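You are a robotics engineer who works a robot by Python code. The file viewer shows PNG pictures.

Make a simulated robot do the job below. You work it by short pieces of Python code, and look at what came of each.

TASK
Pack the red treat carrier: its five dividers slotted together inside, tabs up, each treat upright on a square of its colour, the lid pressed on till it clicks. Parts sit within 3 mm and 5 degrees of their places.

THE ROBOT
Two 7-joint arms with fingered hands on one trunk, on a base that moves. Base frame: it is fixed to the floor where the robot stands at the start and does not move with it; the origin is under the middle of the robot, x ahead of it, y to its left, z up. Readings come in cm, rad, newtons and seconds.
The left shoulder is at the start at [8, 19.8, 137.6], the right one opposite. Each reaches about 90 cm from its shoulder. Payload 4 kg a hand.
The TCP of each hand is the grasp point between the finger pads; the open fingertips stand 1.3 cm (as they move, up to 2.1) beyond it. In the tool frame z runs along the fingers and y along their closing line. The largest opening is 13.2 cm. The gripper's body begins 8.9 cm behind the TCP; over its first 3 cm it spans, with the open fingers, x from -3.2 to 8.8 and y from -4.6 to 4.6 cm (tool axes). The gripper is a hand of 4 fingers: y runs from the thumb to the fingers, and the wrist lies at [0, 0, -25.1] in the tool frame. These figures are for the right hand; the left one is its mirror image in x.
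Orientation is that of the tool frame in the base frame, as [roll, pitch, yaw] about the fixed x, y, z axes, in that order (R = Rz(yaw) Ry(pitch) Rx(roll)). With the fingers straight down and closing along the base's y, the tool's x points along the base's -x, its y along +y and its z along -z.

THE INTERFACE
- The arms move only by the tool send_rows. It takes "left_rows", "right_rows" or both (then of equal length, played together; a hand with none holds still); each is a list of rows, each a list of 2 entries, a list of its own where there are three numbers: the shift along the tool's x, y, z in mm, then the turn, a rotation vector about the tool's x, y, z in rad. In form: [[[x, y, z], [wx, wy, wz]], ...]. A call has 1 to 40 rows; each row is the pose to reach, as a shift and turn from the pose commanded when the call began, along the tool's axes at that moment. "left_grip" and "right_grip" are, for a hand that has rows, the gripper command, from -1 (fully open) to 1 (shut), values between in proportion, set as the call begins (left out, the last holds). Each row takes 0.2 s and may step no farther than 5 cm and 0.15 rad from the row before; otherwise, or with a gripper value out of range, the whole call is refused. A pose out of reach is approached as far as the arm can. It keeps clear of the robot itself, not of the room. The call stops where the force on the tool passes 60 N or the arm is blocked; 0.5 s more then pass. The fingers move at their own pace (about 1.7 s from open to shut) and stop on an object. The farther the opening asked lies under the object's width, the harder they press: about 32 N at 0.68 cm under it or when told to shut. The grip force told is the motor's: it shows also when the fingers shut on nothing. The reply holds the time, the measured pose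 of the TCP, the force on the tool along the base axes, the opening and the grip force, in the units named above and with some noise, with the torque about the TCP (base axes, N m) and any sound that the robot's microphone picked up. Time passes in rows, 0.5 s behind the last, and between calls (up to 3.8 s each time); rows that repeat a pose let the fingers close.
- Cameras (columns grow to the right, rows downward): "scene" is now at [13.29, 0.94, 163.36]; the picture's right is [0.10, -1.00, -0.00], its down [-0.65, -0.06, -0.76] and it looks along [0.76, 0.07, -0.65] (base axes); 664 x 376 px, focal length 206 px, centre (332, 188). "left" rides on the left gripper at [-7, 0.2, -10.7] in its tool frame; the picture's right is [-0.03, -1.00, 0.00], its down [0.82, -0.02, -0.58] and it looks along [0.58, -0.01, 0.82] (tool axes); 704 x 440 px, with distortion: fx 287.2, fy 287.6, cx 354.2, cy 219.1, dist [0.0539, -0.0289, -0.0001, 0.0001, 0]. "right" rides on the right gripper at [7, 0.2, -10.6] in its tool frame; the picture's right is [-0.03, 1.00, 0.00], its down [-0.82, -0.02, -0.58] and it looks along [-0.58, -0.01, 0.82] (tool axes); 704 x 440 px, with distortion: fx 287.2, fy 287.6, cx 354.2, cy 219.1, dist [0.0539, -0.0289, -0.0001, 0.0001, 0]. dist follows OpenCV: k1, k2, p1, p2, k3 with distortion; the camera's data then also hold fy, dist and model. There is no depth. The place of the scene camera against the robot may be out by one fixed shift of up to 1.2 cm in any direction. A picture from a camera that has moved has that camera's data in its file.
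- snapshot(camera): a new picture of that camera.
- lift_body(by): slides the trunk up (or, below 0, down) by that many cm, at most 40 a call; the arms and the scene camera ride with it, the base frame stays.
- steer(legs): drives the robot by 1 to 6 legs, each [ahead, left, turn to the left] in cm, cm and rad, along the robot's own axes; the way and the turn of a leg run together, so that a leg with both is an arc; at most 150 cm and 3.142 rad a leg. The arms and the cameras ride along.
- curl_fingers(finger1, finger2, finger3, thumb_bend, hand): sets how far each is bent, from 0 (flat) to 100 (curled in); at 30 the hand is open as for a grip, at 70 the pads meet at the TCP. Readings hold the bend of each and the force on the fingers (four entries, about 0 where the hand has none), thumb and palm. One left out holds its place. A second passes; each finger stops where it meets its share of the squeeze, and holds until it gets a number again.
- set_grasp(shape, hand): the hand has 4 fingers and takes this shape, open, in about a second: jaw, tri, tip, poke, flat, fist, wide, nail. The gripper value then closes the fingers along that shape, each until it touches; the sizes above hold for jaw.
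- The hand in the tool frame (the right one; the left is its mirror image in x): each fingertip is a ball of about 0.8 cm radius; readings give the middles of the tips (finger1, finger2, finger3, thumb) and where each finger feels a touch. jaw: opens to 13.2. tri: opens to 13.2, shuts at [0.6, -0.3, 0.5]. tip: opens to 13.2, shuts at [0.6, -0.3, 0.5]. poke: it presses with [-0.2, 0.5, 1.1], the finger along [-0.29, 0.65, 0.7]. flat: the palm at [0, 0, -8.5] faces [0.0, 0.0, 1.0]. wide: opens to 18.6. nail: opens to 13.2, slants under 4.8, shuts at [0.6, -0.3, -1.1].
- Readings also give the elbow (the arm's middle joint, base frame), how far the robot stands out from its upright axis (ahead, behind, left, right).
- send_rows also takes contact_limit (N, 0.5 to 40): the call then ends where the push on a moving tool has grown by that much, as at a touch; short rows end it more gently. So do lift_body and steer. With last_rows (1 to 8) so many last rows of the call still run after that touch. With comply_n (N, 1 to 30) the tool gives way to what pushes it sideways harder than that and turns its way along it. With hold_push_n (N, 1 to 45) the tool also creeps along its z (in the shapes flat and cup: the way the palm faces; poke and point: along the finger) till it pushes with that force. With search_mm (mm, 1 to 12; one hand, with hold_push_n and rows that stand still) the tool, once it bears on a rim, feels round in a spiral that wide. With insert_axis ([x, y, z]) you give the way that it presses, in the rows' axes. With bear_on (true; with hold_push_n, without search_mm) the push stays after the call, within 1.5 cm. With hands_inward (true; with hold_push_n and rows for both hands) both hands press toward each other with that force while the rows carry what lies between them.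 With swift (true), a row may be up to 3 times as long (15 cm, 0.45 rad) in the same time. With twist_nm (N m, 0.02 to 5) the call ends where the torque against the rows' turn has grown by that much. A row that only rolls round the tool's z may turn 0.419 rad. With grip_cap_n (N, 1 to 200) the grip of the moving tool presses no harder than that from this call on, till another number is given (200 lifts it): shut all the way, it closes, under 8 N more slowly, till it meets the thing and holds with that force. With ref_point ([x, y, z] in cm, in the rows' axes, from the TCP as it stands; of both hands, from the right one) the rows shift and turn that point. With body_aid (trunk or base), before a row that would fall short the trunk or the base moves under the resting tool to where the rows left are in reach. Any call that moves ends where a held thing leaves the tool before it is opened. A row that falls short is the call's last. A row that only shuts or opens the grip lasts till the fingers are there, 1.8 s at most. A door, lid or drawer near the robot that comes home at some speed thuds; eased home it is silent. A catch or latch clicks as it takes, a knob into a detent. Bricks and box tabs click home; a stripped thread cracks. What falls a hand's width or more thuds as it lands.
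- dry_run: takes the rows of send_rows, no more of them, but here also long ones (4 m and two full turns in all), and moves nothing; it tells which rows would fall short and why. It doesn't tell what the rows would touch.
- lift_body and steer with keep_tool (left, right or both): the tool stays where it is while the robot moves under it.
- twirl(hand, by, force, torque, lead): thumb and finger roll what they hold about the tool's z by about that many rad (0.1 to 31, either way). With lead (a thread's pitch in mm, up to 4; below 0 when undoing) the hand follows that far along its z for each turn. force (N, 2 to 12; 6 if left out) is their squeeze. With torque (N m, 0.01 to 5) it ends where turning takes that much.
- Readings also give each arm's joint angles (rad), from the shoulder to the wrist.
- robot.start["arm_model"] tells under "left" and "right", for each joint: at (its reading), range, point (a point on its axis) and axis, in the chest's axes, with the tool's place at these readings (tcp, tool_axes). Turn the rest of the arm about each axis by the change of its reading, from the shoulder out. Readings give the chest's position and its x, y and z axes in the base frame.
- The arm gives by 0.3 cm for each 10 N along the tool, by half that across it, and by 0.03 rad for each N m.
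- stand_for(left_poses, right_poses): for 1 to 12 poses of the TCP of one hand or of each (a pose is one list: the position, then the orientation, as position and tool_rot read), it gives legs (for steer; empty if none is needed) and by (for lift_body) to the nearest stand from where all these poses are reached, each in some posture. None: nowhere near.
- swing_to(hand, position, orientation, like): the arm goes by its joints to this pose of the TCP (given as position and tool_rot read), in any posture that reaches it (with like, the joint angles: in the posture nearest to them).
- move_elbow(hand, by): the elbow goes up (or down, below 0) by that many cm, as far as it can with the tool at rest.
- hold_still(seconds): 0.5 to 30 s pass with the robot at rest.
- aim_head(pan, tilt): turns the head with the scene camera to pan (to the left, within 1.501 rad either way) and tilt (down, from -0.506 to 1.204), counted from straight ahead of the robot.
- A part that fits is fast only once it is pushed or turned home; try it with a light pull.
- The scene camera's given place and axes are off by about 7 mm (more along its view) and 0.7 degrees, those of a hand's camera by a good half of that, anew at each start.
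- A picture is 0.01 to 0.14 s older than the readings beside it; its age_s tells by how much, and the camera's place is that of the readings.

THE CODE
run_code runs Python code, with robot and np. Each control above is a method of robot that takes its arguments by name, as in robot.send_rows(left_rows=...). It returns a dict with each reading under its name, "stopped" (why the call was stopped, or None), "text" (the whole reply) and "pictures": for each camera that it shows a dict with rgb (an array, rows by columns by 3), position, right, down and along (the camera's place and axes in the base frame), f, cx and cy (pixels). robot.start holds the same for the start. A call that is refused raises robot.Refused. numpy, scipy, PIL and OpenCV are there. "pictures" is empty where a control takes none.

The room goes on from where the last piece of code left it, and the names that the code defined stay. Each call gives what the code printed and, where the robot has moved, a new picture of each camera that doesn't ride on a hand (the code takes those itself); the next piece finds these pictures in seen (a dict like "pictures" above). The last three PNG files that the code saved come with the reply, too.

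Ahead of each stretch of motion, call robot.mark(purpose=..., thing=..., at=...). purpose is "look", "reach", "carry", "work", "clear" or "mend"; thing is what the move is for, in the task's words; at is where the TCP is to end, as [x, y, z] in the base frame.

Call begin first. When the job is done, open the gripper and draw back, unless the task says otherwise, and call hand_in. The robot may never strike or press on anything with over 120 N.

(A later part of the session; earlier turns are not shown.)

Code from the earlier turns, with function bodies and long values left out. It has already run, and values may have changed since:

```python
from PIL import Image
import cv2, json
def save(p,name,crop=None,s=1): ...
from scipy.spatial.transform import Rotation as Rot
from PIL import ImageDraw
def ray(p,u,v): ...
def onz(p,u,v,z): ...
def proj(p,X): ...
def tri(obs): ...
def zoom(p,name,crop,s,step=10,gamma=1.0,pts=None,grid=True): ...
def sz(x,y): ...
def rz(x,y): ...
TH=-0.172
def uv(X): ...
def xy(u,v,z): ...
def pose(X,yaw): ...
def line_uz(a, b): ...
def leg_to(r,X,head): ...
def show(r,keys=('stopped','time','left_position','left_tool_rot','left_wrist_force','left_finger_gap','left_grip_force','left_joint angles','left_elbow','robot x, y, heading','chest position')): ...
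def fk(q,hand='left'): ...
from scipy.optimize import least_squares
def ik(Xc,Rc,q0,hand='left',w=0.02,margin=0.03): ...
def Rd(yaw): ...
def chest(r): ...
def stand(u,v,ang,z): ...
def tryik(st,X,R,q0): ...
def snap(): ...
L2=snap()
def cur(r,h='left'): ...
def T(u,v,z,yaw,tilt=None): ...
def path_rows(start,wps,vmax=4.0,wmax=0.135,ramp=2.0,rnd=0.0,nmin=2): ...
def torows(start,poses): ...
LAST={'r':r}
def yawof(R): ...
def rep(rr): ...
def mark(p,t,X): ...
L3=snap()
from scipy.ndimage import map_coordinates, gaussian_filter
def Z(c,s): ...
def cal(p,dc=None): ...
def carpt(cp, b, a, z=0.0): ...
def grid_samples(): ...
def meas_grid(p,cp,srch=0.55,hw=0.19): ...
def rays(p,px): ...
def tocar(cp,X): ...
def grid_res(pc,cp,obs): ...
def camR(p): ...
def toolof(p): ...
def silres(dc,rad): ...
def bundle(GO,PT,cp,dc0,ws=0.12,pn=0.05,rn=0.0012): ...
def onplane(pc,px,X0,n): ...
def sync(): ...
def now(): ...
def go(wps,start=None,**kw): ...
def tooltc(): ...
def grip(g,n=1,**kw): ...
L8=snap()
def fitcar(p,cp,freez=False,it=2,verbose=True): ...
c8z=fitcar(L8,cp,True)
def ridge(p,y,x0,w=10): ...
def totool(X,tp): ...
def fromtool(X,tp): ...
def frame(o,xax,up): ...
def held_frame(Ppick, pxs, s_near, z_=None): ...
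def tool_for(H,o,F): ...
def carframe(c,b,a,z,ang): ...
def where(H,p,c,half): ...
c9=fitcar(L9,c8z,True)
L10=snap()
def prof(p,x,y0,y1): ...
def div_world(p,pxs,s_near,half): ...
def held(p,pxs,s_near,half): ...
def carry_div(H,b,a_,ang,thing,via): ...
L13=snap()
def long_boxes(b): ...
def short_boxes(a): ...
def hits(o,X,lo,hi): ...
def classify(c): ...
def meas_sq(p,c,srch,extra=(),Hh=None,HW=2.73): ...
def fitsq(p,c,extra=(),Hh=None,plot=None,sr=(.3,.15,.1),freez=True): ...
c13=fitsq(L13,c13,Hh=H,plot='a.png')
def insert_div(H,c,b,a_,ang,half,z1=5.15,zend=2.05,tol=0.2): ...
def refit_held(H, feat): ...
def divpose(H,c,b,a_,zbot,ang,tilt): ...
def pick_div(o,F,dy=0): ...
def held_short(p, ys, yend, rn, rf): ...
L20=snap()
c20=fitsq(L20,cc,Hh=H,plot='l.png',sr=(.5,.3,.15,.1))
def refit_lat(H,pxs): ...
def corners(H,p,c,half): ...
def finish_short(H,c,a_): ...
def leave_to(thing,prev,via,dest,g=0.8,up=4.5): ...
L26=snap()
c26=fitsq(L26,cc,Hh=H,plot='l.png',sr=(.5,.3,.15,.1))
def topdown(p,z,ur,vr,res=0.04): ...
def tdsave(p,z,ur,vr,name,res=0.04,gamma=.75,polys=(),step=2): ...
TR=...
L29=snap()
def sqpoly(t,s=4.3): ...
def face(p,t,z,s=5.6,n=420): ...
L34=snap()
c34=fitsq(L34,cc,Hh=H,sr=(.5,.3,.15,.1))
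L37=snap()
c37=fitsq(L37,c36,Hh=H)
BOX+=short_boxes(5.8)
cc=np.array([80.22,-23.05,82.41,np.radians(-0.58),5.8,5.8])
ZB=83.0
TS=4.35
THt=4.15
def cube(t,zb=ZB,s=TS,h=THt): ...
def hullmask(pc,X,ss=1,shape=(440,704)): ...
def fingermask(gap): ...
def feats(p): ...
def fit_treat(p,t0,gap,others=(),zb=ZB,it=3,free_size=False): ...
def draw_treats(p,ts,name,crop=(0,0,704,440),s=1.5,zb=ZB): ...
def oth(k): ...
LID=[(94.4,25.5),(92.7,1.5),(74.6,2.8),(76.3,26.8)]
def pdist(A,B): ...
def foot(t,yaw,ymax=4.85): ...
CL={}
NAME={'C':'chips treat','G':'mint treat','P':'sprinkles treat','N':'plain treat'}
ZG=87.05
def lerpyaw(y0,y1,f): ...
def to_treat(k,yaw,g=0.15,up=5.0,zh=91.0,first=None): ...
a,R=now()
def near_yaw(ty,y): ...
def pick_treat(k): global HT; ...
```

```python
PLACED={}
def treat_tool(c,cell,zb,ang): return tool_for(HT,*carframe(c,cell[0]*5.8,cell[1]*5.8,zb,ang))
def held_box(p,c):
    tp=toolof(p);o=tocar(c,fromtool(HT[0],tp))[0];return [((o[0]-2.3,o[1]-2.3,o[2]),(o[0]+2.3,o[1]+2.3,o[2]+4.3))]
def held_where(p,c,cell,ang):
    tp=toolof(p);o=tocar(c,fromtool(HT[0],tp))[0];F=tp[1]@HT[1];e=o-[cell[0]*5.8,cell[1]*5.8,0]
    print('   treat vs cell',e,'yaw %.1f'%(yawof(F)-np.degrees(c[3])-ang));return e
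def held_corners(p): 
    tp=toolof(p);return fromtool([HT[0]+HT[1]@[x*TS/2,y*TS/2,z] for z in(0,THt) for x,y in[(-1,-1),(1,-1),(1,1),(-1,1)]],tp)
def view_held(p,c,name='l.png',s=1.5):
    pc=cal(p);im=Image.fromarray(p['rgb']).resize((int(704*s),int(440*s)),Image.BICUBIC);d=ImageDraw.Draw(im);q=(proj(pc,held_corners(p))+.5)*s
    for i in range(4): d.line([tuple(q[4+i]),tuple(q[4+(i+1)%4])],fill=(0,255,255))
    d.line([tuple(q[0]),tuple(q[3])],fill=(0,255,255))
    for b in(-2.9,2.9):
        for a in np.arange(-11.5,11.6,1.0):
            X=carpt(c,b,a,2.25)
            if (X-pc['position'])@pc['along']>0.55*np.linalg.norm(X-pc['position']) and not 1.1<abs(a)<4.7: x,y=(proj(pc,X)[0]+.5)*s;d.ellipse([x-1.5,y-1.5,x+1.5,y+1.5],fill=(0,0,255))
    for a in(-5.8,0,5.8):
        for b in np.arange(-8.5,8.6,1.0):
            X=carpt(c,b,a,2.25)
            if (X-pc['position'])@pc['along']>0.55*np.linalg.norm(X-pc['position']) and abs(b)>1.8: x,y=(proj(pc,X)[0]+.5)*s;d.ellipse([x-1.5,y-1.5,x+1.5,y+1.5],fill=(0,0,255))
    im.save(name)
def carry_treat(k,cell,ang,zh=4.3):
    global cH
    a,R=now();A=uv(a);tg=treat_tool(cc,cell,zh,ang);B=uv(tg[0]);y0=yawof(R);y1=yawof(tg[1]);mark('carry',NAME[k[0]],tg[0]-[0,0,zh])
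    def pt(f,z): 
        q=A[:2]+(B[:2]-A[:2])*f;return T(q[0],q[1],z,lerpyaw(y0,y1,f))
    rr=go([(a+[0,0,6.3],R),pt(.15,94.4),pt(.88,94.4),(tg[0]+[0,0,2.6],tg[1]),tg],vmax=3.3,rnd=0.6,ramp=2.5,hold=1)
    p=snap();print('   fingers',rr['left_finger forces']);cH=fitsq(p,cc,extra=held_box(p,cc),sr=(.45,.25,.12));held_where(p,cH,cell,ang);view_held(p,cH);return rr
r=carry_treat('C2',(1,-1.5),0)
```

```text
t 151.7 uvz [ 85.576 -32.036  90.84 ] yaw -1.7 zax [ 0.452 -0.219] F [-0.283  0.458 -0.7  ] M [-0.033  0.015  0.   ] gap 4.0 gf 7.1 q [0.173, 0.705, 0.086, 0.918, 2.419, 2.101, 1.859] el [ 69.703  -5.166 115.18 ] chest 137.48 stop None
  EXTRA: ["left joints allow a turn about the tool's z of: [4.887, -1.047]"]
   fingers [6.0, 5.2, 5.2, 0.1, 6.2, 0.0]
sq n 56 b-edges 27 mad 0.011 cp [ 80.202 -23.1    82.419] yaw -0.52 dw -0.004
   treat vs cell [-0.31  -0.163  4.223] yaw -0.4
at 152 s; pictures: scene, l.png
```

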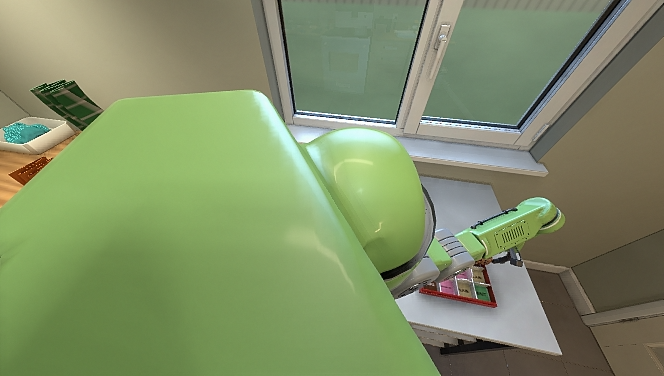

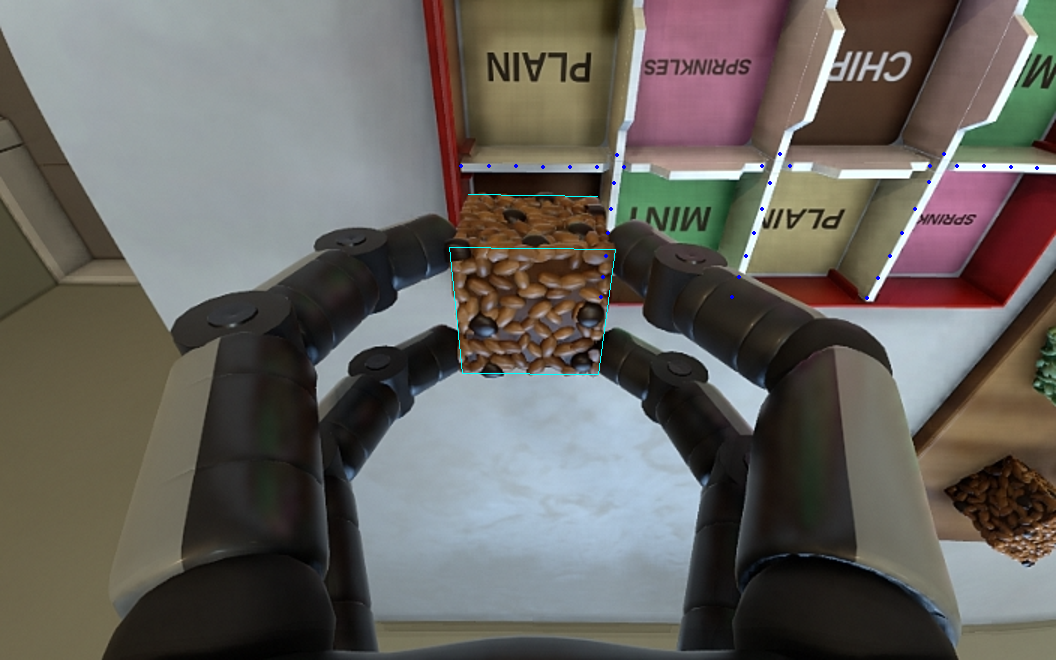

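```python
def place_treat(k,cell,ang,zmid=1.0,zend=-0.12,g=0.27,fit=None):
    global cH
    fit=fit or (lambda p,c:fitsq(p,c,extra=held_box(p,c),sr=(.3,.15,.1)))
    rr=go([treat_tool(cH,cell,3.3,ang),treat_tool(cH,cell,zmid,ang)],vmax=0.8,ramp=1,rnd=.5,contact_limit=4,quiet=True)
    p=snap();c=fit(p,cH);e=held_where(p,c,cell,ang)
    if rr['stopped']: rep(rr);view_held(p,c);return None
    rr=go([treat_tool(c,cell,(e[2]+zend)/2,ang),treat_tool(c,cell,zend,ang)],vmax=0.3,ramp=1,contact_limit=4,quiet=True)
    p=snap();c=fit(p,c);e=held_where(p,c,cell,ang);cH=c;print('   stop',rr['stopped'] is not None,'F',rr['left_wrist_force'],rr['left_finger forces'])
    if np.abs(e[:2]).max()>0.22 or e[2]>max(zend,0)+0.45: view_held(p,c);return None
    a,R=now();mark('clear',NAME[k[0]],a+[0,0,5])
    rr=robot.send_rows(left_rows=[[[0,0,0],[0,0,0]]],left_grip=g);LAST['r']=rr;print('   released gap',rr['left_finger_gap'],rr['left_finger forces'],[l for l in rr['text'].split('\n') if 'sound' in l or 'hear' in l])
    PLACED[cell]=k;TR.pop(k,None);BOX.append(((cell[0]*5.8-2.35,cell[1]*5.8-2.35,0),(cell[0]*5.8+2.35,cell[1]*5.8+2.35,4.3)))
    p=snap();draw_car(p,c,'a.png');return rr
def cell_t(c,cell):
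    X=uv(carpt(c,cell[0]*5.8,cell[1]*5.8));return [X[0],X[1],np.degrees(c[3])]
def draw_car(p,c,name,crop=(130,0,580,330),s=1.6): draw_treats(p,[cell_t(c,q) for q in PLACED],name,crop,s,zb=c[2])
r=place_treat('C2',(1,-1.5),0)
```

```text
sq n 47 b-edges 22 mad 0.005 cp [ 80.298 -23.077  82.351] yaw -0.57 dw 0.001
   treat vs cell [0.025 0.238 1.172] yaw 0.2
sq n 44 b-edges 21 mad 0.006 cp [ 80.239 -23.069  82.52 ] yaw -0.58 dw 0.007
   treat vs cell [-0.065 -0.117 -0.096] yaw 0.1
   stop False F [1.0, 0.3, 0.0] [5.8, 5.3, 5.3, 0.0, 6.1, 0.0]
   released gap 4.68 [0.0, 0.1, 0.0, 0.0, 0.0, 0.1] []
at 157 s; pictures: scene, a.png
```

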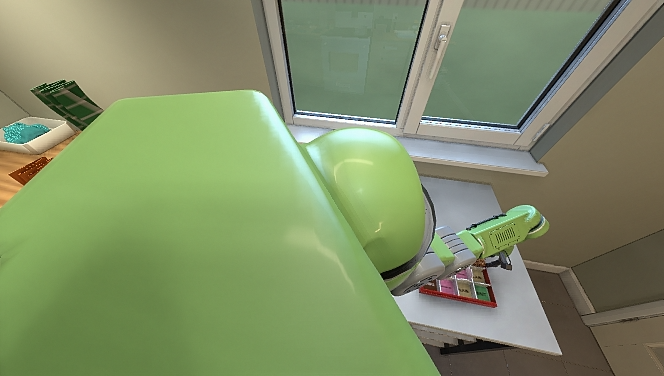

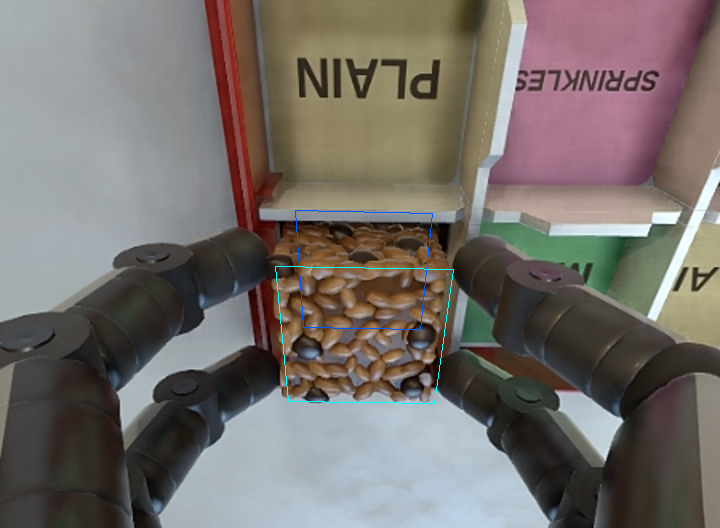

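```python
ZB=83.05;THt=4.1
def cube(t,zb=ZB,s=TS,h=THt):
    P=np.array(sqpoly(t,s));return np.array([xy(u,v,z) for z in(zb,zb+h) for u,v in P])
fit_treat.__defaults__=((),ZB,3,False)
def place_treat(k,cell,ang,zmid=1.0,zend=-0.15,g=0.27,fit=None):
    global cH
    fit=fit or (lambda p,c:fitsq(p,c,extra=held_box(p,c),sr=(.3,.15,.1)))
    rr=go([treat_tool(cH,cell,3.3,ang),treat_tool(cH,cell,zmid,ang)],vmax=0.8,ramp=1,rnd=.5,contact_limit=4,quiet=True)
    p=snap();c=fit(p,cH);e=held_where(p,c,cell,ang)
    if rr['stopped']: rep(rr);view_held(p,c);cH=c;return None
    c2=(cell[0]+.3*e[0]/5.8,cell[1]+.3*e[1]/5.8)
    rr=go([treat_tool(c,c2,(e[2]+zend)/2,ang),treat_tool(c,c2,zend,ang)],vmax=0.3,ramp=1,contact_limit=4,quiet=True)
    p=snap();c=fit(p,c);e=held_where(p,c,cell,ang);cH=c;print('   stop',rr['stopped'] is not None,'F',rr['left_wrist_force'],rr['left_finger forces'])
    if np.abs(e[:2]).max()>0.2 or e[2]>max(zend,0)+0.45: view_held(p,c);return None
    return release(k,cell,g)
def release(k,cell,g=0.27):
    a,R=now();mark('clear',NAME[k[0]],a+[0,0,5])
    rr=robot.send_rows(left_rows=[[[0,0,0],[0,0,0]]],left_grip=g);LAST['r']=rr
    print('   released gap',rr['left_finger_gap'],rr['left_finger forces'],[l for l in rr['text'].split('\n') if not l.startswith(('left','right_','time','trunk t','robot x','stands','chest','head'))])
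    PLACED[cell]=k;TR.pop(k,None);BOX.append(((cell[0]*5.8-2.35,cell[1]*5.8-2.35,0),(cell[0]*5.8+2.35,cell[1]*5.8+2.35,4.3)))
    p=snap();draw_car(p,cH,'b.png');return rr
p=to_treat('G3',-4,first=2.0)
```

```text
t 162.7 uvz [78.454 33.208 91.01 ] yaw -4.1 zax [-0.186 -0.193] F [-0.445  0.227  0.5  ] M [-0.008 -0.012 -0.01 ] gap 5.48 gf 0.0 q [1.861, -0.667, 0.934, 1.653, 2.169, 2.485, -0.127] el [ 54.823  15.228 108.95 ] chest 137.57 stop None
  EXTRA: ["left joints allow a turn about the tool's z of: [3.142, -3.316]"]
G3 was [78.475 33.125 -4.   ] now [78.375 33.025 -4.   ]
at 163 s; pictures: scene, l.png
```

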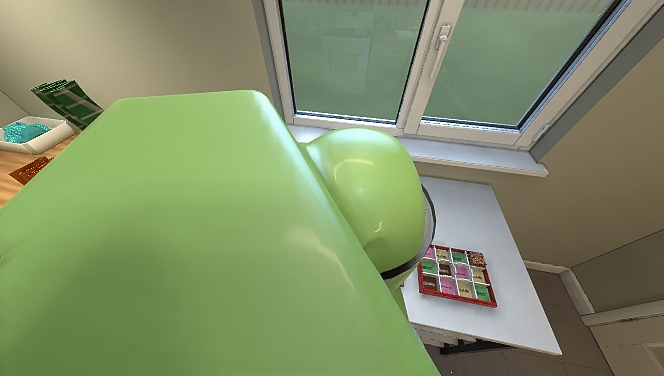

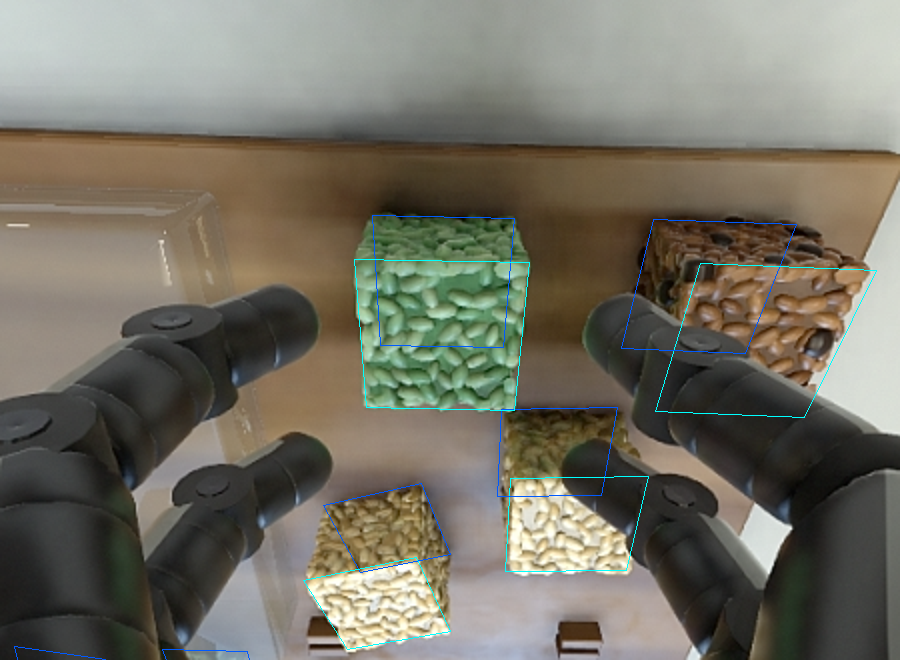

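```python
SH=np.array([56.5,17.0])
def bulge(q,rmin=29.0):
    d=q-SH;n=np.linalg.norm(d);return q if n>=rmin else SH+d/n*rmin
def transit(A,B,y0,y1,z,fs=(.15,.33,.5,.68,.87)):
    out=[]
    for f in fs:
        q=bulge(A[:2]+(B[:2]-A[:2])*f);out.append(T(q[0],q[1],z,lerpyaw(y0,y1,f)))
    return out
def carry_treat(k,cell,ang,zh=4.3,fit=None):
    global cH
    a,R=now();A=uv(a);tg=treat_tool(cc,cell,zh,ang);B=uv(tg[0]);y0=yawof(R);y1=yawof(tg[1]);mark('carry',NAME[k[0]],tg[0]-[0,0,zh])
    rr=go([(a+[0,0,6.3],R)]+transit(A,B,y0,y1,94.3)+[(tg[0]+[0,0,2.6],tg[1]),tg],vmax=3.3,rnd=0.6,ramp=2.5,hold=1)
    p=snap();print('   fingers',rr['left_finger forces']);cH=fit(p,cc) if fit else fitsq(p,cc,extra=held_box(p,cc),sr=(.45,.25,.12));held_where(p,cH,cell,ang);view_held(p,cH);return rr
def to_treat(k,yaw,g=0.15,up=5.0,zh=91.0,first=2.0):
    a,R=now();y0=yawof(R);t=TR[k];A=uv(a);mark('reach',NAME[k[0]],xy(t[0],t[1],ZG));B=np.array([t[0],t[1]])
    wp=[(np.r_[a[:2],max(a[2]+up,91.0)],R)]+transit(A,B,y0,yaw,93.3)+[T(*B,zh+1.8,yaw),T(*B,zh,yaw)]
    st=now();ps=path_rows(st,wp,3.6,0.135,2.5,0.7)
    if first:
        n=next(i for i,(q,_) in enumerate(ps) if q[2]>a[2]+first)+1
        rr=robot.send_rows(left_rows=torows(st,ps[:n]));st=ps[n-1];ps=ps[n:]
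    rr=robot.send_rows(left_rows=torows(st,ps+[ps[-1]]),left_grip=g,grip_cap_n=7);rep(rr)
    p=snap();tt=fit_treat(p,t,rr['left_finger_gap'],oth(k));print(k,'was',np.array(t),'now',tt);TR[k]=list(tt)
    draw_treats(p,TR.values(),'l.png',(130,0,580,330),1.7);return p
_rep=rep
def rep(rr):
    LAST['r']=rr;p,R=cur(rr);print('t',rr['time'],'uvz',uv(p).round(2),'yaw %.1f'%yawof(R),'F',uv(rr['left_wrist_force']).round(1),'gap',rr['left_finger_gap'],'stop',rr['stopped'])
    ex=[l for l in rr['text'].split('\n') if not l.startswith(('left_','right_','time','trunk t','robot x','stands','chest','head','left joints allow','stopped in'))]
    if ex: print('  EXTRA:',ex)
def gripped(rr): return rr is not None and 3.7<rr['left_finger_gap']<4.4 and min(np.array(rr['left_finger forces'])[[0,1,2,4]])>1.5
r=pick_treat('G3')
if gripped(r): r=carry_treat('G3',(-1,-1.5),0)
```

```text
down: err in tool [-0.109  0.108 -0.191] yaw -0.4491975736946836 stop None F [-0.1, -0.1, 0.5] [0.0, 0.0, 0.0, 0.0, 0.0, 0.1]
gap 3.9 gf 7.1 tips [[-1.8, 2.8, 0.51], [1.82, 2.83, 0.5], [1.85, -2.85, 0.55], [-1.82, -2.75, 0.46]] [4.8, 3.6, 3.5, 0.0, 4.9, 0.0] F [-0.2, 1.1, 0.5]
held at [-0.148  0.095  3.77 ] yaw off -0.9450043037189886
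t 172.9 uvz [ 74.54 -31.63  90.76] yaw 0.2 F [ 0.7 -0.4  0.2] gap 3.92 stop None
   fingers [7.0, 6.3, 6.4, 0.0, 6.8, 0.1]
sq n 43 b-edges 17 mad 0.007 cp [ 80.289 -23.132  82.432] yaw -0.76 dw 0.013
   treat vs cell [0.052 0.03  4.54 ] yaw 0.0
at 173 s; pictures: scene, a.png, l.png
```

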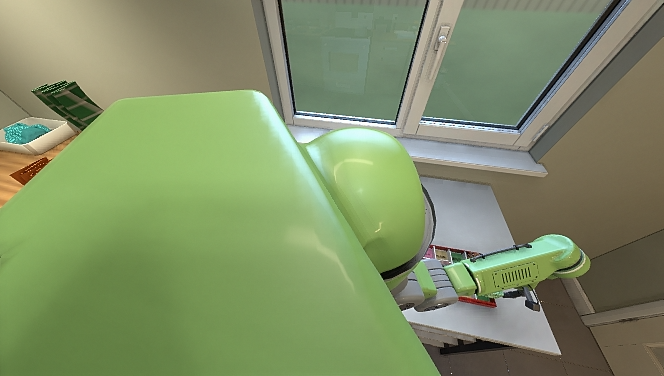

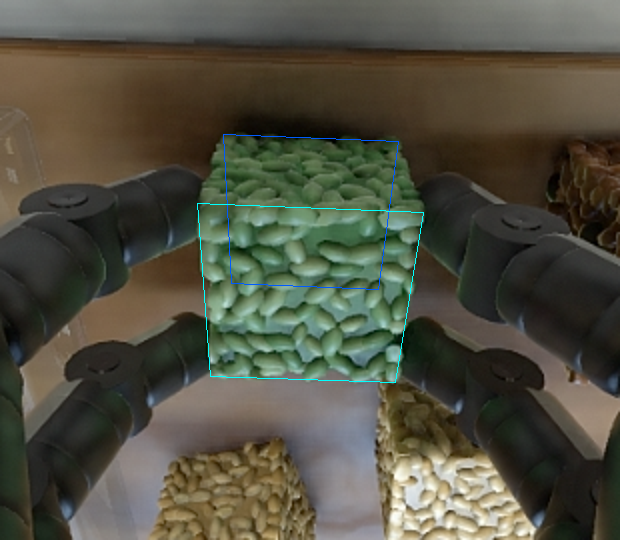

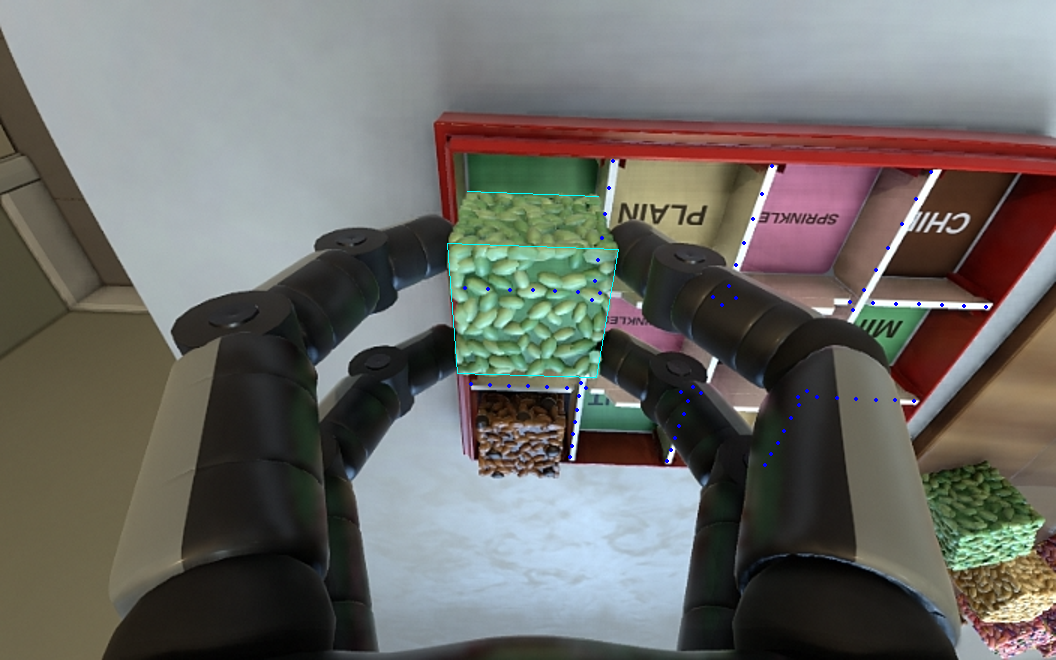

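```python
r=place_treat('G3',(-1,-1.5),0)
if r: p=to_treat('C3',-5)
```

```text
sq n 31 b-edges 13 mad 0.016 cp [ 80.2   -23.018  82.37 ] yaw -0.67 dw 0.001
   treat vs cell [ 0.121 -0.066  1.001] yaw 0.2
sq n 28 b-edges 11 mad 0.008 cp [ 80.19  -23.23   82.433] yaw -0.81 dw -0.013
   treat vs cell [ 0.02  -0.102  0.147] yaw 0.2
   stop True F [0.6, 0.4, 0.3] [8.1, 6.1, 6.5, 0.1, 7.1, 0.1]
   released gap 4.74 [0.1, 0.0, 0.0, 0.1, 0.0, 0.0] []
t 183.2 uvz [80.3  34.79 93.17] yaw -4.5 F [0.2 0.2 0.4] gap 5.52 stop None
  EXTRA: ['left hand out of reach, approached as far as the arm can: row 21 (row 21: joint 1 at its end (1 is at the shoulder); short by 2.6 cm and 0.0 rad)']
C3 was [79.   41.55 -5.5 ] now [78.665 41.44  -7.5  ]
at 183 s; pictures: scene, b.png, l.png
```

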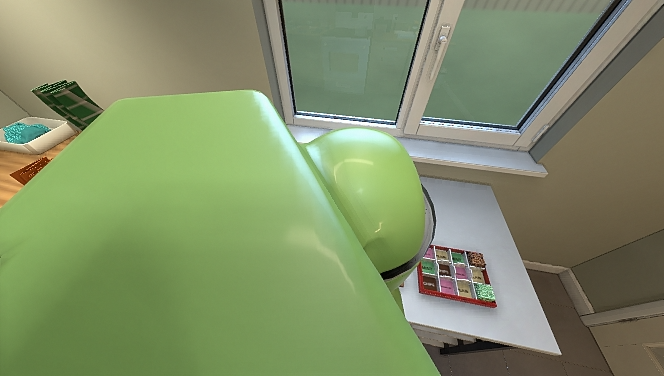

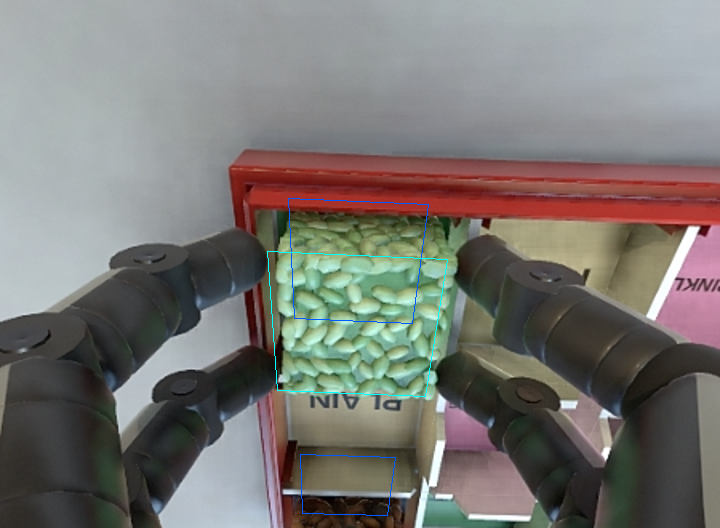

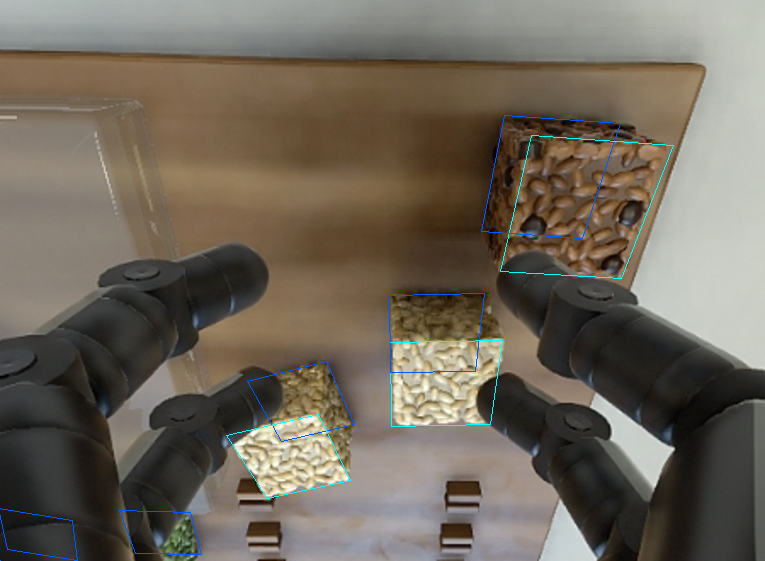

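```python
mark('reach','chips treat',xy(78.7,41.4,ZG))
r=robot.steer(legs=[[0,0,0.16]]);rep(r);print(r['robot x, y, heading'],r['left_joint angles'])
c,Rc=chest(r);SH=uv(c+Rc@np.array([7.7,19.77,0]))[:2];print(SH)
t=TR['C3'];r=go([T(t[0],t[1],91,t[2])],vmax=1.2,ramp=1,hold=1);print(r['left_joint angles'])
p=snap();TR['C3']=list(fit_treat(p,t,r['left_finger_gap'],oth('C3')));print(TR['C3']);draw_treats(p,TR.values(),'l.png',(130,0,580,330),1.7)
```

```text
t 184.2 uvz [76.89 41.85 93.02] yaw 4.7 F [0.3 0.6 0.1] gap 5.52 stop None
[37.88, 10.7, -1.223] [1.862, -0.595, 0.983, 1.58, 2.084, 2.588, -0.22]
[56.482 20.532]
t 185.9 uvz [78.42 41.23 91.15] yaw -7.4 F [ 0.1  0.8 -0.1] gap 5.52 stop None
[1.813, -0.553, 0.916, 1.562, 2.175, 2.485, -0.298]
[np.float64(78.80499999999996), np.float64(41.315), np.float64(-4.000000000000002)]
at 186 s; pictures: scene, l.png
```

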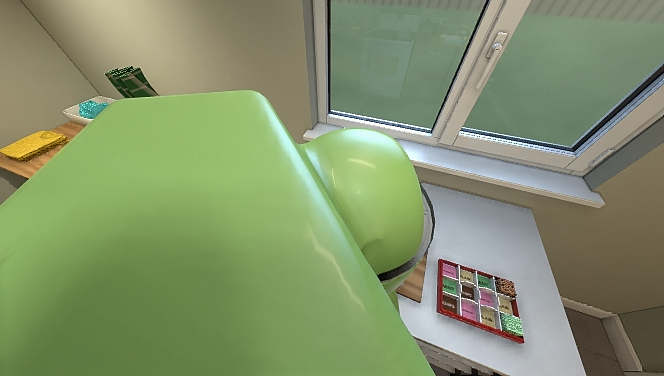

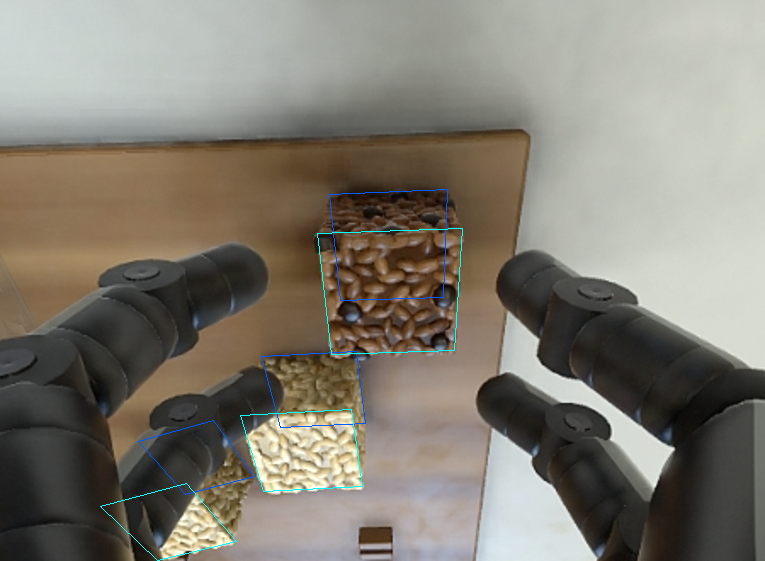

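```python
def red_edge(p):
    im=cv2.GaussianBlur(p['rgb'].astype(np.float32),(0,0),0.6);r_,g,b=im[...,0],im[...,1],im[...,2]
    red=(r_>1.7*g)&(r_>1.7*b)&(r_>45)&(abs(g-b)<0.22*r_);mx=im.max(2);grey=((mx-im.min(2))<0.2*mx)&(g>75)
    red=cv2.morphologyEx(red.astype(np.uint8),cv2.MORPH_OPEN,np.ones((2,2)))>0
    greyb=cv2.morphologyEx(grey.astype(np.uint8),cv2.MORPH_OPEN,np.ones((11,11)))>0
    k=np.ones((7,7));near=(cv2.dilate(red.astype(np.uint8),k)>0)&(cv2.dilate(greyb.astype(np.uint8),k)>0)
    g0=p['rgb'][...,1].astype(np.float32);gx,gy=cv2.Sobel(g,cv2.CV_32F,1,0),cv2.Sobel(g,cv2.CV_32F,0,1);m=np.hypot(gx,gy)+1e-6
    ys,xs=np.nonzero(near&(m>40));nx,ny=gx[ys,xs]/m[ys,xs],gy[ys,xs]/m[ys,xs]
    m1,m2=[map_coordinates(m,[ys+s*ny,xs+s*nx],order=1,mode='nearest') for s in(-1,1)];m0=m[ys,xs];ok=(m0>=m1)&(m0>m2)
    d=(m1-m2)/(2*(m1+m2-2*m0)-1e-6);P=np.c_[xs+d*nx,ys+d*ny][ok]
    return P[(P[:,0]>3)&(P[:,0]<700)&(P[:,1]>3)&(P[:,1]<420)][::3]
def car_pts(c,D):
    q=[(sb*D[0],sa*D[1],z) for sb in(-1,1) for sa in(-1,1) for z in(D[2],D[3])]+[(sb*D[4],sa*D[5],D[6]) for sb in(-1,1) for sa in(-1,1)]
    q=np.array(q);return carpt(c,q[:,0],q[:,1],q[:,2])
from scipy.spatial import ConvexHull
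def sil_res(pc,c,D,P):
    # work on the plane z = floor + 1.5, as seen from the camera
    o=pc['position'];z=c[2]+1.5;X=car_pts(c,D);Xp=(o+(X-o)*((z-o[2])/(X[:,2]-o[2]))[:,None])[:,:2];eq=ConvexHull(Xp).equations
    d=rays(pc,P);Q=(o+d*((z-o[2])/d[:,2])[:,None])[:,:2];return (Q@eq[:,:2].T+eq[:,2]).max(1)
SETS=[(L2,fitsq(L2,cc)),(L3,fitsq(L3,cc)),(L8,c8z),(L10,fitcar(L10,c9,True)),(L13,c13),(L20,c20),(L26,c26),(L29,fitsq(L29,cc,sr=(.45,.25,.12))),(L34,c34)]
D0=np.array([9.4,12.25,-.35,1.2,9.0,11.85,2.5]);EP=[]
for p,c in SETS:
    P=red_edge(p);pc=cal(p);e=sil_res(pc,c,D0,P);EP.append((pc,c,P[abs(e)<.7]))
s=least_squares(lambda D:np.concatenate([sil_res(pc,c,D,P) for pc,c,P in EP]+[(D-D0)*.05]),D0,loss='cauchy',f_scale=.04);DD=s.x
print(DD,[(len(P),round(float(np.median(abs(sil_res(pc,c,DD,P)))),3)) for pc,c,P in EP])
```

```text
sq n 113 b-edges 58 mad 0.011 cp [ 80.204 -23.072  82.378] yaw -0.52 dw 0.007
sq n 161 b-edges 86 mad 0.018 cp [ 80.266 -23.062  82.306] yaw -0.54 dw 0.016
grid n 52 (b-lines 22 ) mad 0.004 cp [ 80.244 -22.986  82.462] yaw -0.70
sq n 59 b-edges 34 mad 0.017 cp [ 80.148 -23.137  82.419] yaw -0.42 dw -0.035
[ 9.52  12.426  1.378  1.379  8.899 11.814  2.391] [(201, 0.042), (322, 0.041), (273, 0.046), (289, 0.048), (226, 0.02), (169, 0.025), (243, 0.013), (149, 0.017), (252, 0.05)]
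at 186 s; pictures: none, as the robot has not moved
```

```python
def meas_tops(p,c,extra=(),srch=.35):
    img=p['rgb'].astype(float).min(2);pc=cal(p);o=tocar(c,pc['position'])[0];fm=fingermask(LAST['r']['left_finger_gap']);obs=[];s=np.linspace(-srch-.25,srch+.25,61)
    S=[(b,a,0,2.25) for b in(-2.9,2.9) for a in np.r_[6.8:11.2:.7,-6.8:-11.2:-.7]]+[(b,a,1,2.25) for a in(-5.8,0,5.8) for b in np.r_[3.6:8.3:.7,-3.6:-8.3:-.7]]
    S+=[(b,a,0,3.22) for b in(-2.9,2.9) for a in(-3.6,-2.9,-2.2,2.2,2.9,3.6)]+[(b,a,1,3.22) for a in(-5.8,0,5.8) for b in(-.7,0,.7)]
    for b,a,k,z in S:
        bb,aa=(b+s,a+0*s) if k==0 else (b+0*s,a+s)
        if any(hits(o,np.c_[bb[::15],aa[::15],np.full(5,z+.12)],*bx).any() for bx in list(BOX)+list(extra)): continue
        X=carpt(c,bb,aa,z);d=X[30]-pc['position']
        if d@pc['along']<.55*np.linalg.norm(d): continue
        px=proj(pc,X)
        if px.min()<2 or px[:,0].max()>701 or px[:,1].max()>410 or fm[int(px[30,1]),int(px[30,0])]: continue
        g=map_coordinates(img,[px[:,1],px[:,0]],order=1);ds=s[1]-s[0];w=int(round(.14/ds));dg=np.gradient(gaussian_filter(g,1.))
        sc=np.array([min(dg[i-w],-dg[i+w]) for i in range(w,61-w)]);i=np.argmax(sc)+w
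        if sc.max()<2.5 or g[i]<120: continue
        i1=max(0,i-w-2)+np.argmax(dg[max(0,i-w-2):i-w+3]);i2=i+w-2+np.argmin(dg[i+w-2:i+w+3]);m=(s[i1]+s[i2])/2
        obs.append((*proj(pc,carpt(c,b+(m if k==0 else 0),a+(m if k==1 else 0),z))[0],k,(b if k==0 else a)/5.8,z))
    return np.array(obs).reshape(-1,5)
def top_res(pc,c,o):
    d=rays(pc,o[:,:2]);X=pc['position']+d*((c[2]+o[:,4]-pc['position'][2])/d[:,2])[:,None];q=tocar(c,X);return np.where(o[:,2]==0,q[:,0],q[:,1])-o[:,3]*5.8
def fitall(p,c0,extra=None,use=(1,1,1),sr=(.45,.25,.12),verbose=True):
    c=c0.copy();pc=cal(p);P0=red_edge(p);extra=held_box(p,c) if extra is None else extra
    for srch in sr:
        o=meas_sq(p,c,srch,extra).reshape(-1,5) if use[0] else np.zeros((0,5))
        P=P0[abs(sil_res(pc,c,DD,P0))<srch+.05] if use[1] and len(P0) else np.zeros((0,2))
        t=meas_tops(p,c,extra,srch) if use[2] else np.zeros((0,5))
        def f(x):
            q=c.copy();q[:4]=x;out=[[(x[2]-cc[2])*.3,(x[3]-cc[3])*5,(x[0]-c0[0])*.03,(x[1]-c0[1])*.03]]
            if len(o): out.append(grid_res(pc,q,o)-.008*o[:,4])
            if len(P): out.append(sil_res(pc,q,DD,P)*.3)
            if len(t): out.append(top_res(pc,q,t)*.4)
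            return np.concatenate(out)
        s=least_squares(f,c[:4],loss='cauchy',f_scale=.03);c[:4]=s.x
    if verbose: print('   fit sq',len(o),'rim',len(P),'tops',len(t),'cp',c[:3].round(2),'yaw %.2f'%np.degrees(c[3]))
    return c
_B=BOX[:];BOX[:]=_B[:12]
for p,c in [(L2,SETS[0][1]),(L3,SETS[1][1]),(L13,c13),(L20,c20),(L29,SETS[7][1]),(L34,c34),(L37,c37)]:
    print(c[:3].round(2),round(np.degrees(c[3]),2));fitall(p,cc,[],(0,1,0))
    if p is L29 or p is L34 or p is L37: fitall(p,cc,[],(0,1,1))
BOX[:]=_B
```

```text
[ 80.2  -23.07  82.38] -0.52
   fit sq 0 rim 153 tops 0 cp [ 80.19 -23.4   82.43] yaw -0.69
[ 80.27 -23.06  82.31] -0.54
   fit sq 0 rim 259 tops 0 cp [ 80.24 -23.08  82.3 ] yaw -0.48
[ 80.44 -22.94  82.34] -0.42
   fit sq 0 rim 223 tops 0 cp [ 80.42 -22.89  82.38] yaw -0.36
[ 80.25 -23.04  82.45] -0.61
   fit sq 0 rim 163 tops 0 cp [ 80.2  -23.03  82.46] yaw -0.62
[ 80.15 -23.14  82.42] -0.42
   fit sq 0 rim 148 tops 0 cp [ 80.17 -23.13  82.35] yaw -0.43
   fit sq 0 rim 148 tops 43 cp [ 80.16 -23.13  82.38] yaw -0.47
[ 80.19 -22.98  82.36] -0.59
   fit sq 0 rim 245 tops 0 cp [ 80.15 -22.98  82.39] yaw -0.52
   fit sq 0 rim 245 tops 44 cp [ 80.15 -22.99  82.39] yaw -0.48
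[ 80.2  -22.99  82.36] -0.61
   fit sq 0 rim 187 tops 0 cp [ 80.15 -22.95  82.43] yaw -0.46
   fit sq 0 rim 187 tops 41 cp [ 80.16 -22.95  82.43] yaw -0.46
at 186 s; pictures: none, as the robot has not moved
```

```python
FA=lambda p,c:fitall(p,c)
FB=lambda p,c:fitall(p,c,sr=(.3,.15,.1))
def release(k,cell,g=0.27):
    a,R=now();mark('clear',NAME[k[0]],a+[0,0,5])
    rr=robot.send_rows(left_rows=[[[0,0,0],[0,0,0]]],left_grip=g);LAST['r']=rr
    print('   released gap',rr['left_finger_gap'],rr['left_finger forces'],[l for l in rr['text'].split('\n') if not l.startswith(('left','right_','time','trunk t','robot x','stands','chest','head'))])
    PLACED[cell]=k;TR.pop(k,None);BOX.append(((cell[0]*5.8-2.35,cell[1]*5.8-2.35,0),(cell[0]*5.8+2.35,cell[1]*5.8+2.35,4.3)))
    p=snap();c=fitall(p,cH,[],sr=(.3,.15,.1),verbose=False);draw_car(p,c,'b.png',(160,20,550,330),1.6);return rr
def cycle(k,cell,ang,**kw):
    rr=pick_treat(k)
    if not gripped(rr): print('CHECK GRIP');return None
    rr=carry_treat(k,cell,ang,fit=FA)
    if not gripped(rr) or rr['stopped'] or 'out of reach' in rr['text']: print('CHECK CARRY');return None
    e=held_where(snap(),cH,cell,ang)
    if np.abs(e[:2]).max()>1.0 or np.abs(cH[:2]-cc[:2]).max()>0.4: print('CHECK POSE');return None
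    return place_treat(k,cell,ang,fit=FB,**kw)
r=cycle('C3',(-1,1.5),0)
if r: p=to_treat('N2',-77,g=0.2)
```

```text
down: err in tool [ 0.066  0.032 -0.135] yaw 0.43374950136687973 stop None F [0.2, -0.5, 0.4] [0.0, 0.1, 0.0, 0.0, 0.0, 0.0]
gap 4.02 gf 7.1 tips [[-1.78, 2.82, 0.54], [1.76, 2.68, 0.41], [1.8, -2.78, 0.5], [-1.84, -2.72, 0.48]] [5.8, 6.2, 5.6, 0.0, 6.3, 0.0] F [1.1, 1.1, 0.5]
held at [0.139 0.026 3.844] yaw off 2.4450012832983177
t 195.4 uvz [ 74.25 -14.28  90.85] yaw -2.9 F [0.  0.4 0.3] gap 4.02 stop None
   fingers [5.9, 6.0, 5.6, 0.0, 6.4, 0.0]
   fit sq 35 rim 197 tops 26 cp [ 79.98 -23.12  82.58] yaw -0.22
   treat vs cell [ 0.174 -0.055  4.383] yaw -0.3
   treat vs cell [ 0.174 -0.055  4.383] yaw -0.3
   fit sq 27 rim 189 tops 23 cp [ 79.82 -22.97  82.54] yaw -0.43
   treat vs cell [ 0.18  -0.016  0.883] yaw 0.0
   fit sq 28 rim 174 tops 22 cp [ 79.78 -22.99  82.58] yaw -0.83
   treat vs cell [ 0.041 -0.039 -0.122] yaw 0.4
   stop False F [0.0, 0.0, 0.3] [7.0, 6.1, 5.6, 0.0, 6.6, 0.0]
   released gap 4.67 [0.6, 0.0, 0.0, 0.1, 0.1, 0.0] []
t 205.3 uvz [89.23 30.03 91.5 ] yaw -76.8 F [ 0.1 -1.2 -0.1] gap 5.22 stop None
N2 was [89.375 30.025 13.3  ] now [89.4   29.975 12.8  ]
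at 205 s; pictures: scene, a.png, b.png, l.png
```

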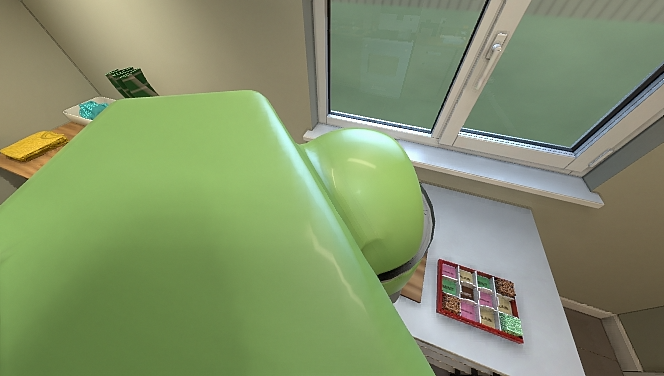

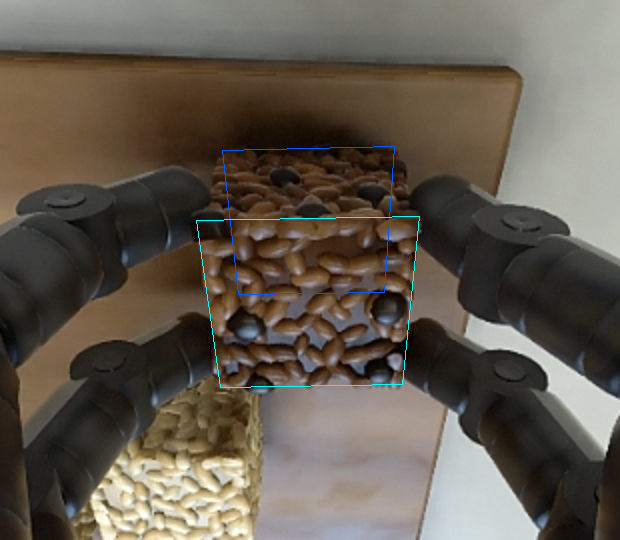

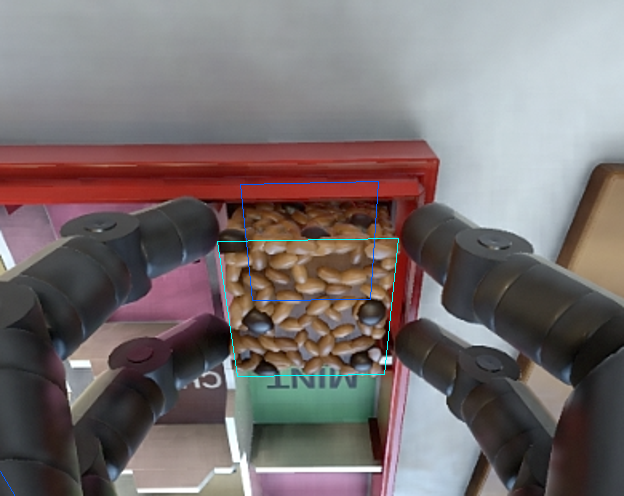

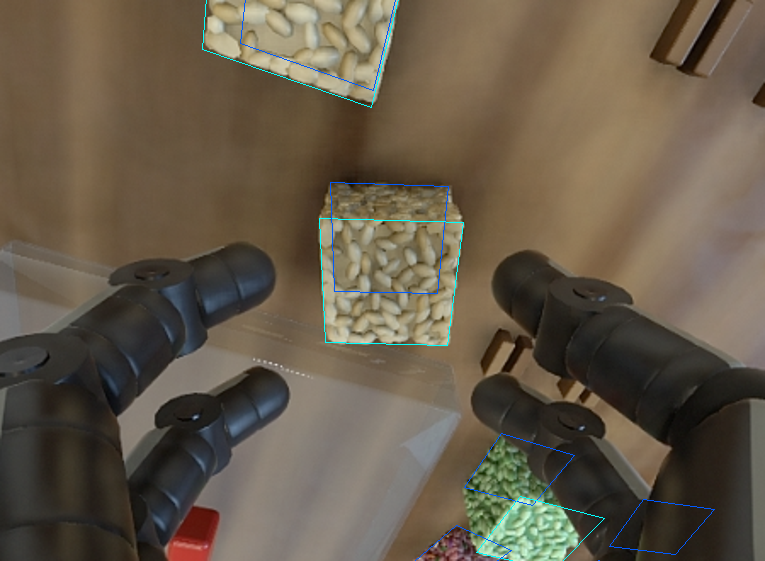

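```python
cc[:3]=[79.95,-23.03,82.5]
_pick=pick_treat
def pick_treat(k):
    global HT
    rr=_pick(k)
    if rr is not None:
        T_=np.array(rr['left_fingertips']);dy=(T_[1,1]+T_[2,1]-T_[0,1]-T_[3,1])/2/3.6
        yv=np.arctan2(HT[1][1,0],HT[1][0,0]);yn=.35*yv+.35*dy
        HT=(HT[0],Rot.from_rotvec([0,0,yn-yv]).as_matrix()@HT[1])
    return rr
r=cycle('N2',(-1,-.5),-90,zmid=1.3,zend=0.3)
if r: p=to_treat('N3',-2)
```

```text
down: err in tool [-0.085  0.027 -0.094] yaw 0.6192556235294546 stop None F [-0.6, 0.2, 0.3] [0.0, 0.1, 0.0, 0.1, 0.0, 0.1]
gap 3.94 gf 7.0 tips [[-1.89, 2.69, 0.41], [1.81, 2.67, 0.56], [1.8, -2.92, 0.47], [-1.72, -2.89, 0.47]] [6.3, 5.7, 5.7, 0.0, 6.5, 0.0] F [-0.1, -0.4, -0.2]
held at [-0.053  0.009  3.904] yaw off 0.11951228070225284
t 214.6 uvz [ 74.08 -25.8   91.3 ] yaw -90.9 F [ 0.9  0.6 -0.7] gap 3.92 stop None
   fingers [6.2, 5.8, 5.7, 0.0, 6.1, 0.0]
   fit sq 51 rim 168 tops 26 cp [ 80.29 -23.14  82.4 ] yaw -0.53
   treat vs cell [-0.38  -0.012  4.901] yaw -0.1
   treat vs cell [-0.38  -0.012  4.901] yaw -0.1
   fit sq 45 rim 190 tops 24 cp [ 80.32 -23.09  82.47] yaw -0.47
   treat vs cell [-0.06   0.104  1.165] yaw 0.3
   fit sq 44 rim 196 tops 24 cp [ 80.39 -23.02  82.35] yaw -0.50
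   treat vs cell [-0.032  0.041  0.411] yaw -0.2
   stop False F [-0.2, 0.1, 0.2] [6.7, 5.8, 6.3, 0.0, 7.0, 0.1]
   released gap 4.7 [0.0, 0.0, 0.5, 0.1, 0.4, 0.0] []
t 226.4 uvz [85.7  37.06 91.13] yaw -2.2 F [-0.4 -0.6  0.6] gap 5.6 stop None
N3 was [85.525 37.075 -2.   ] now [85.635 37.125 -2.2  ]
at 226 s; pictures: scene, a.png, b.png, l.png
```

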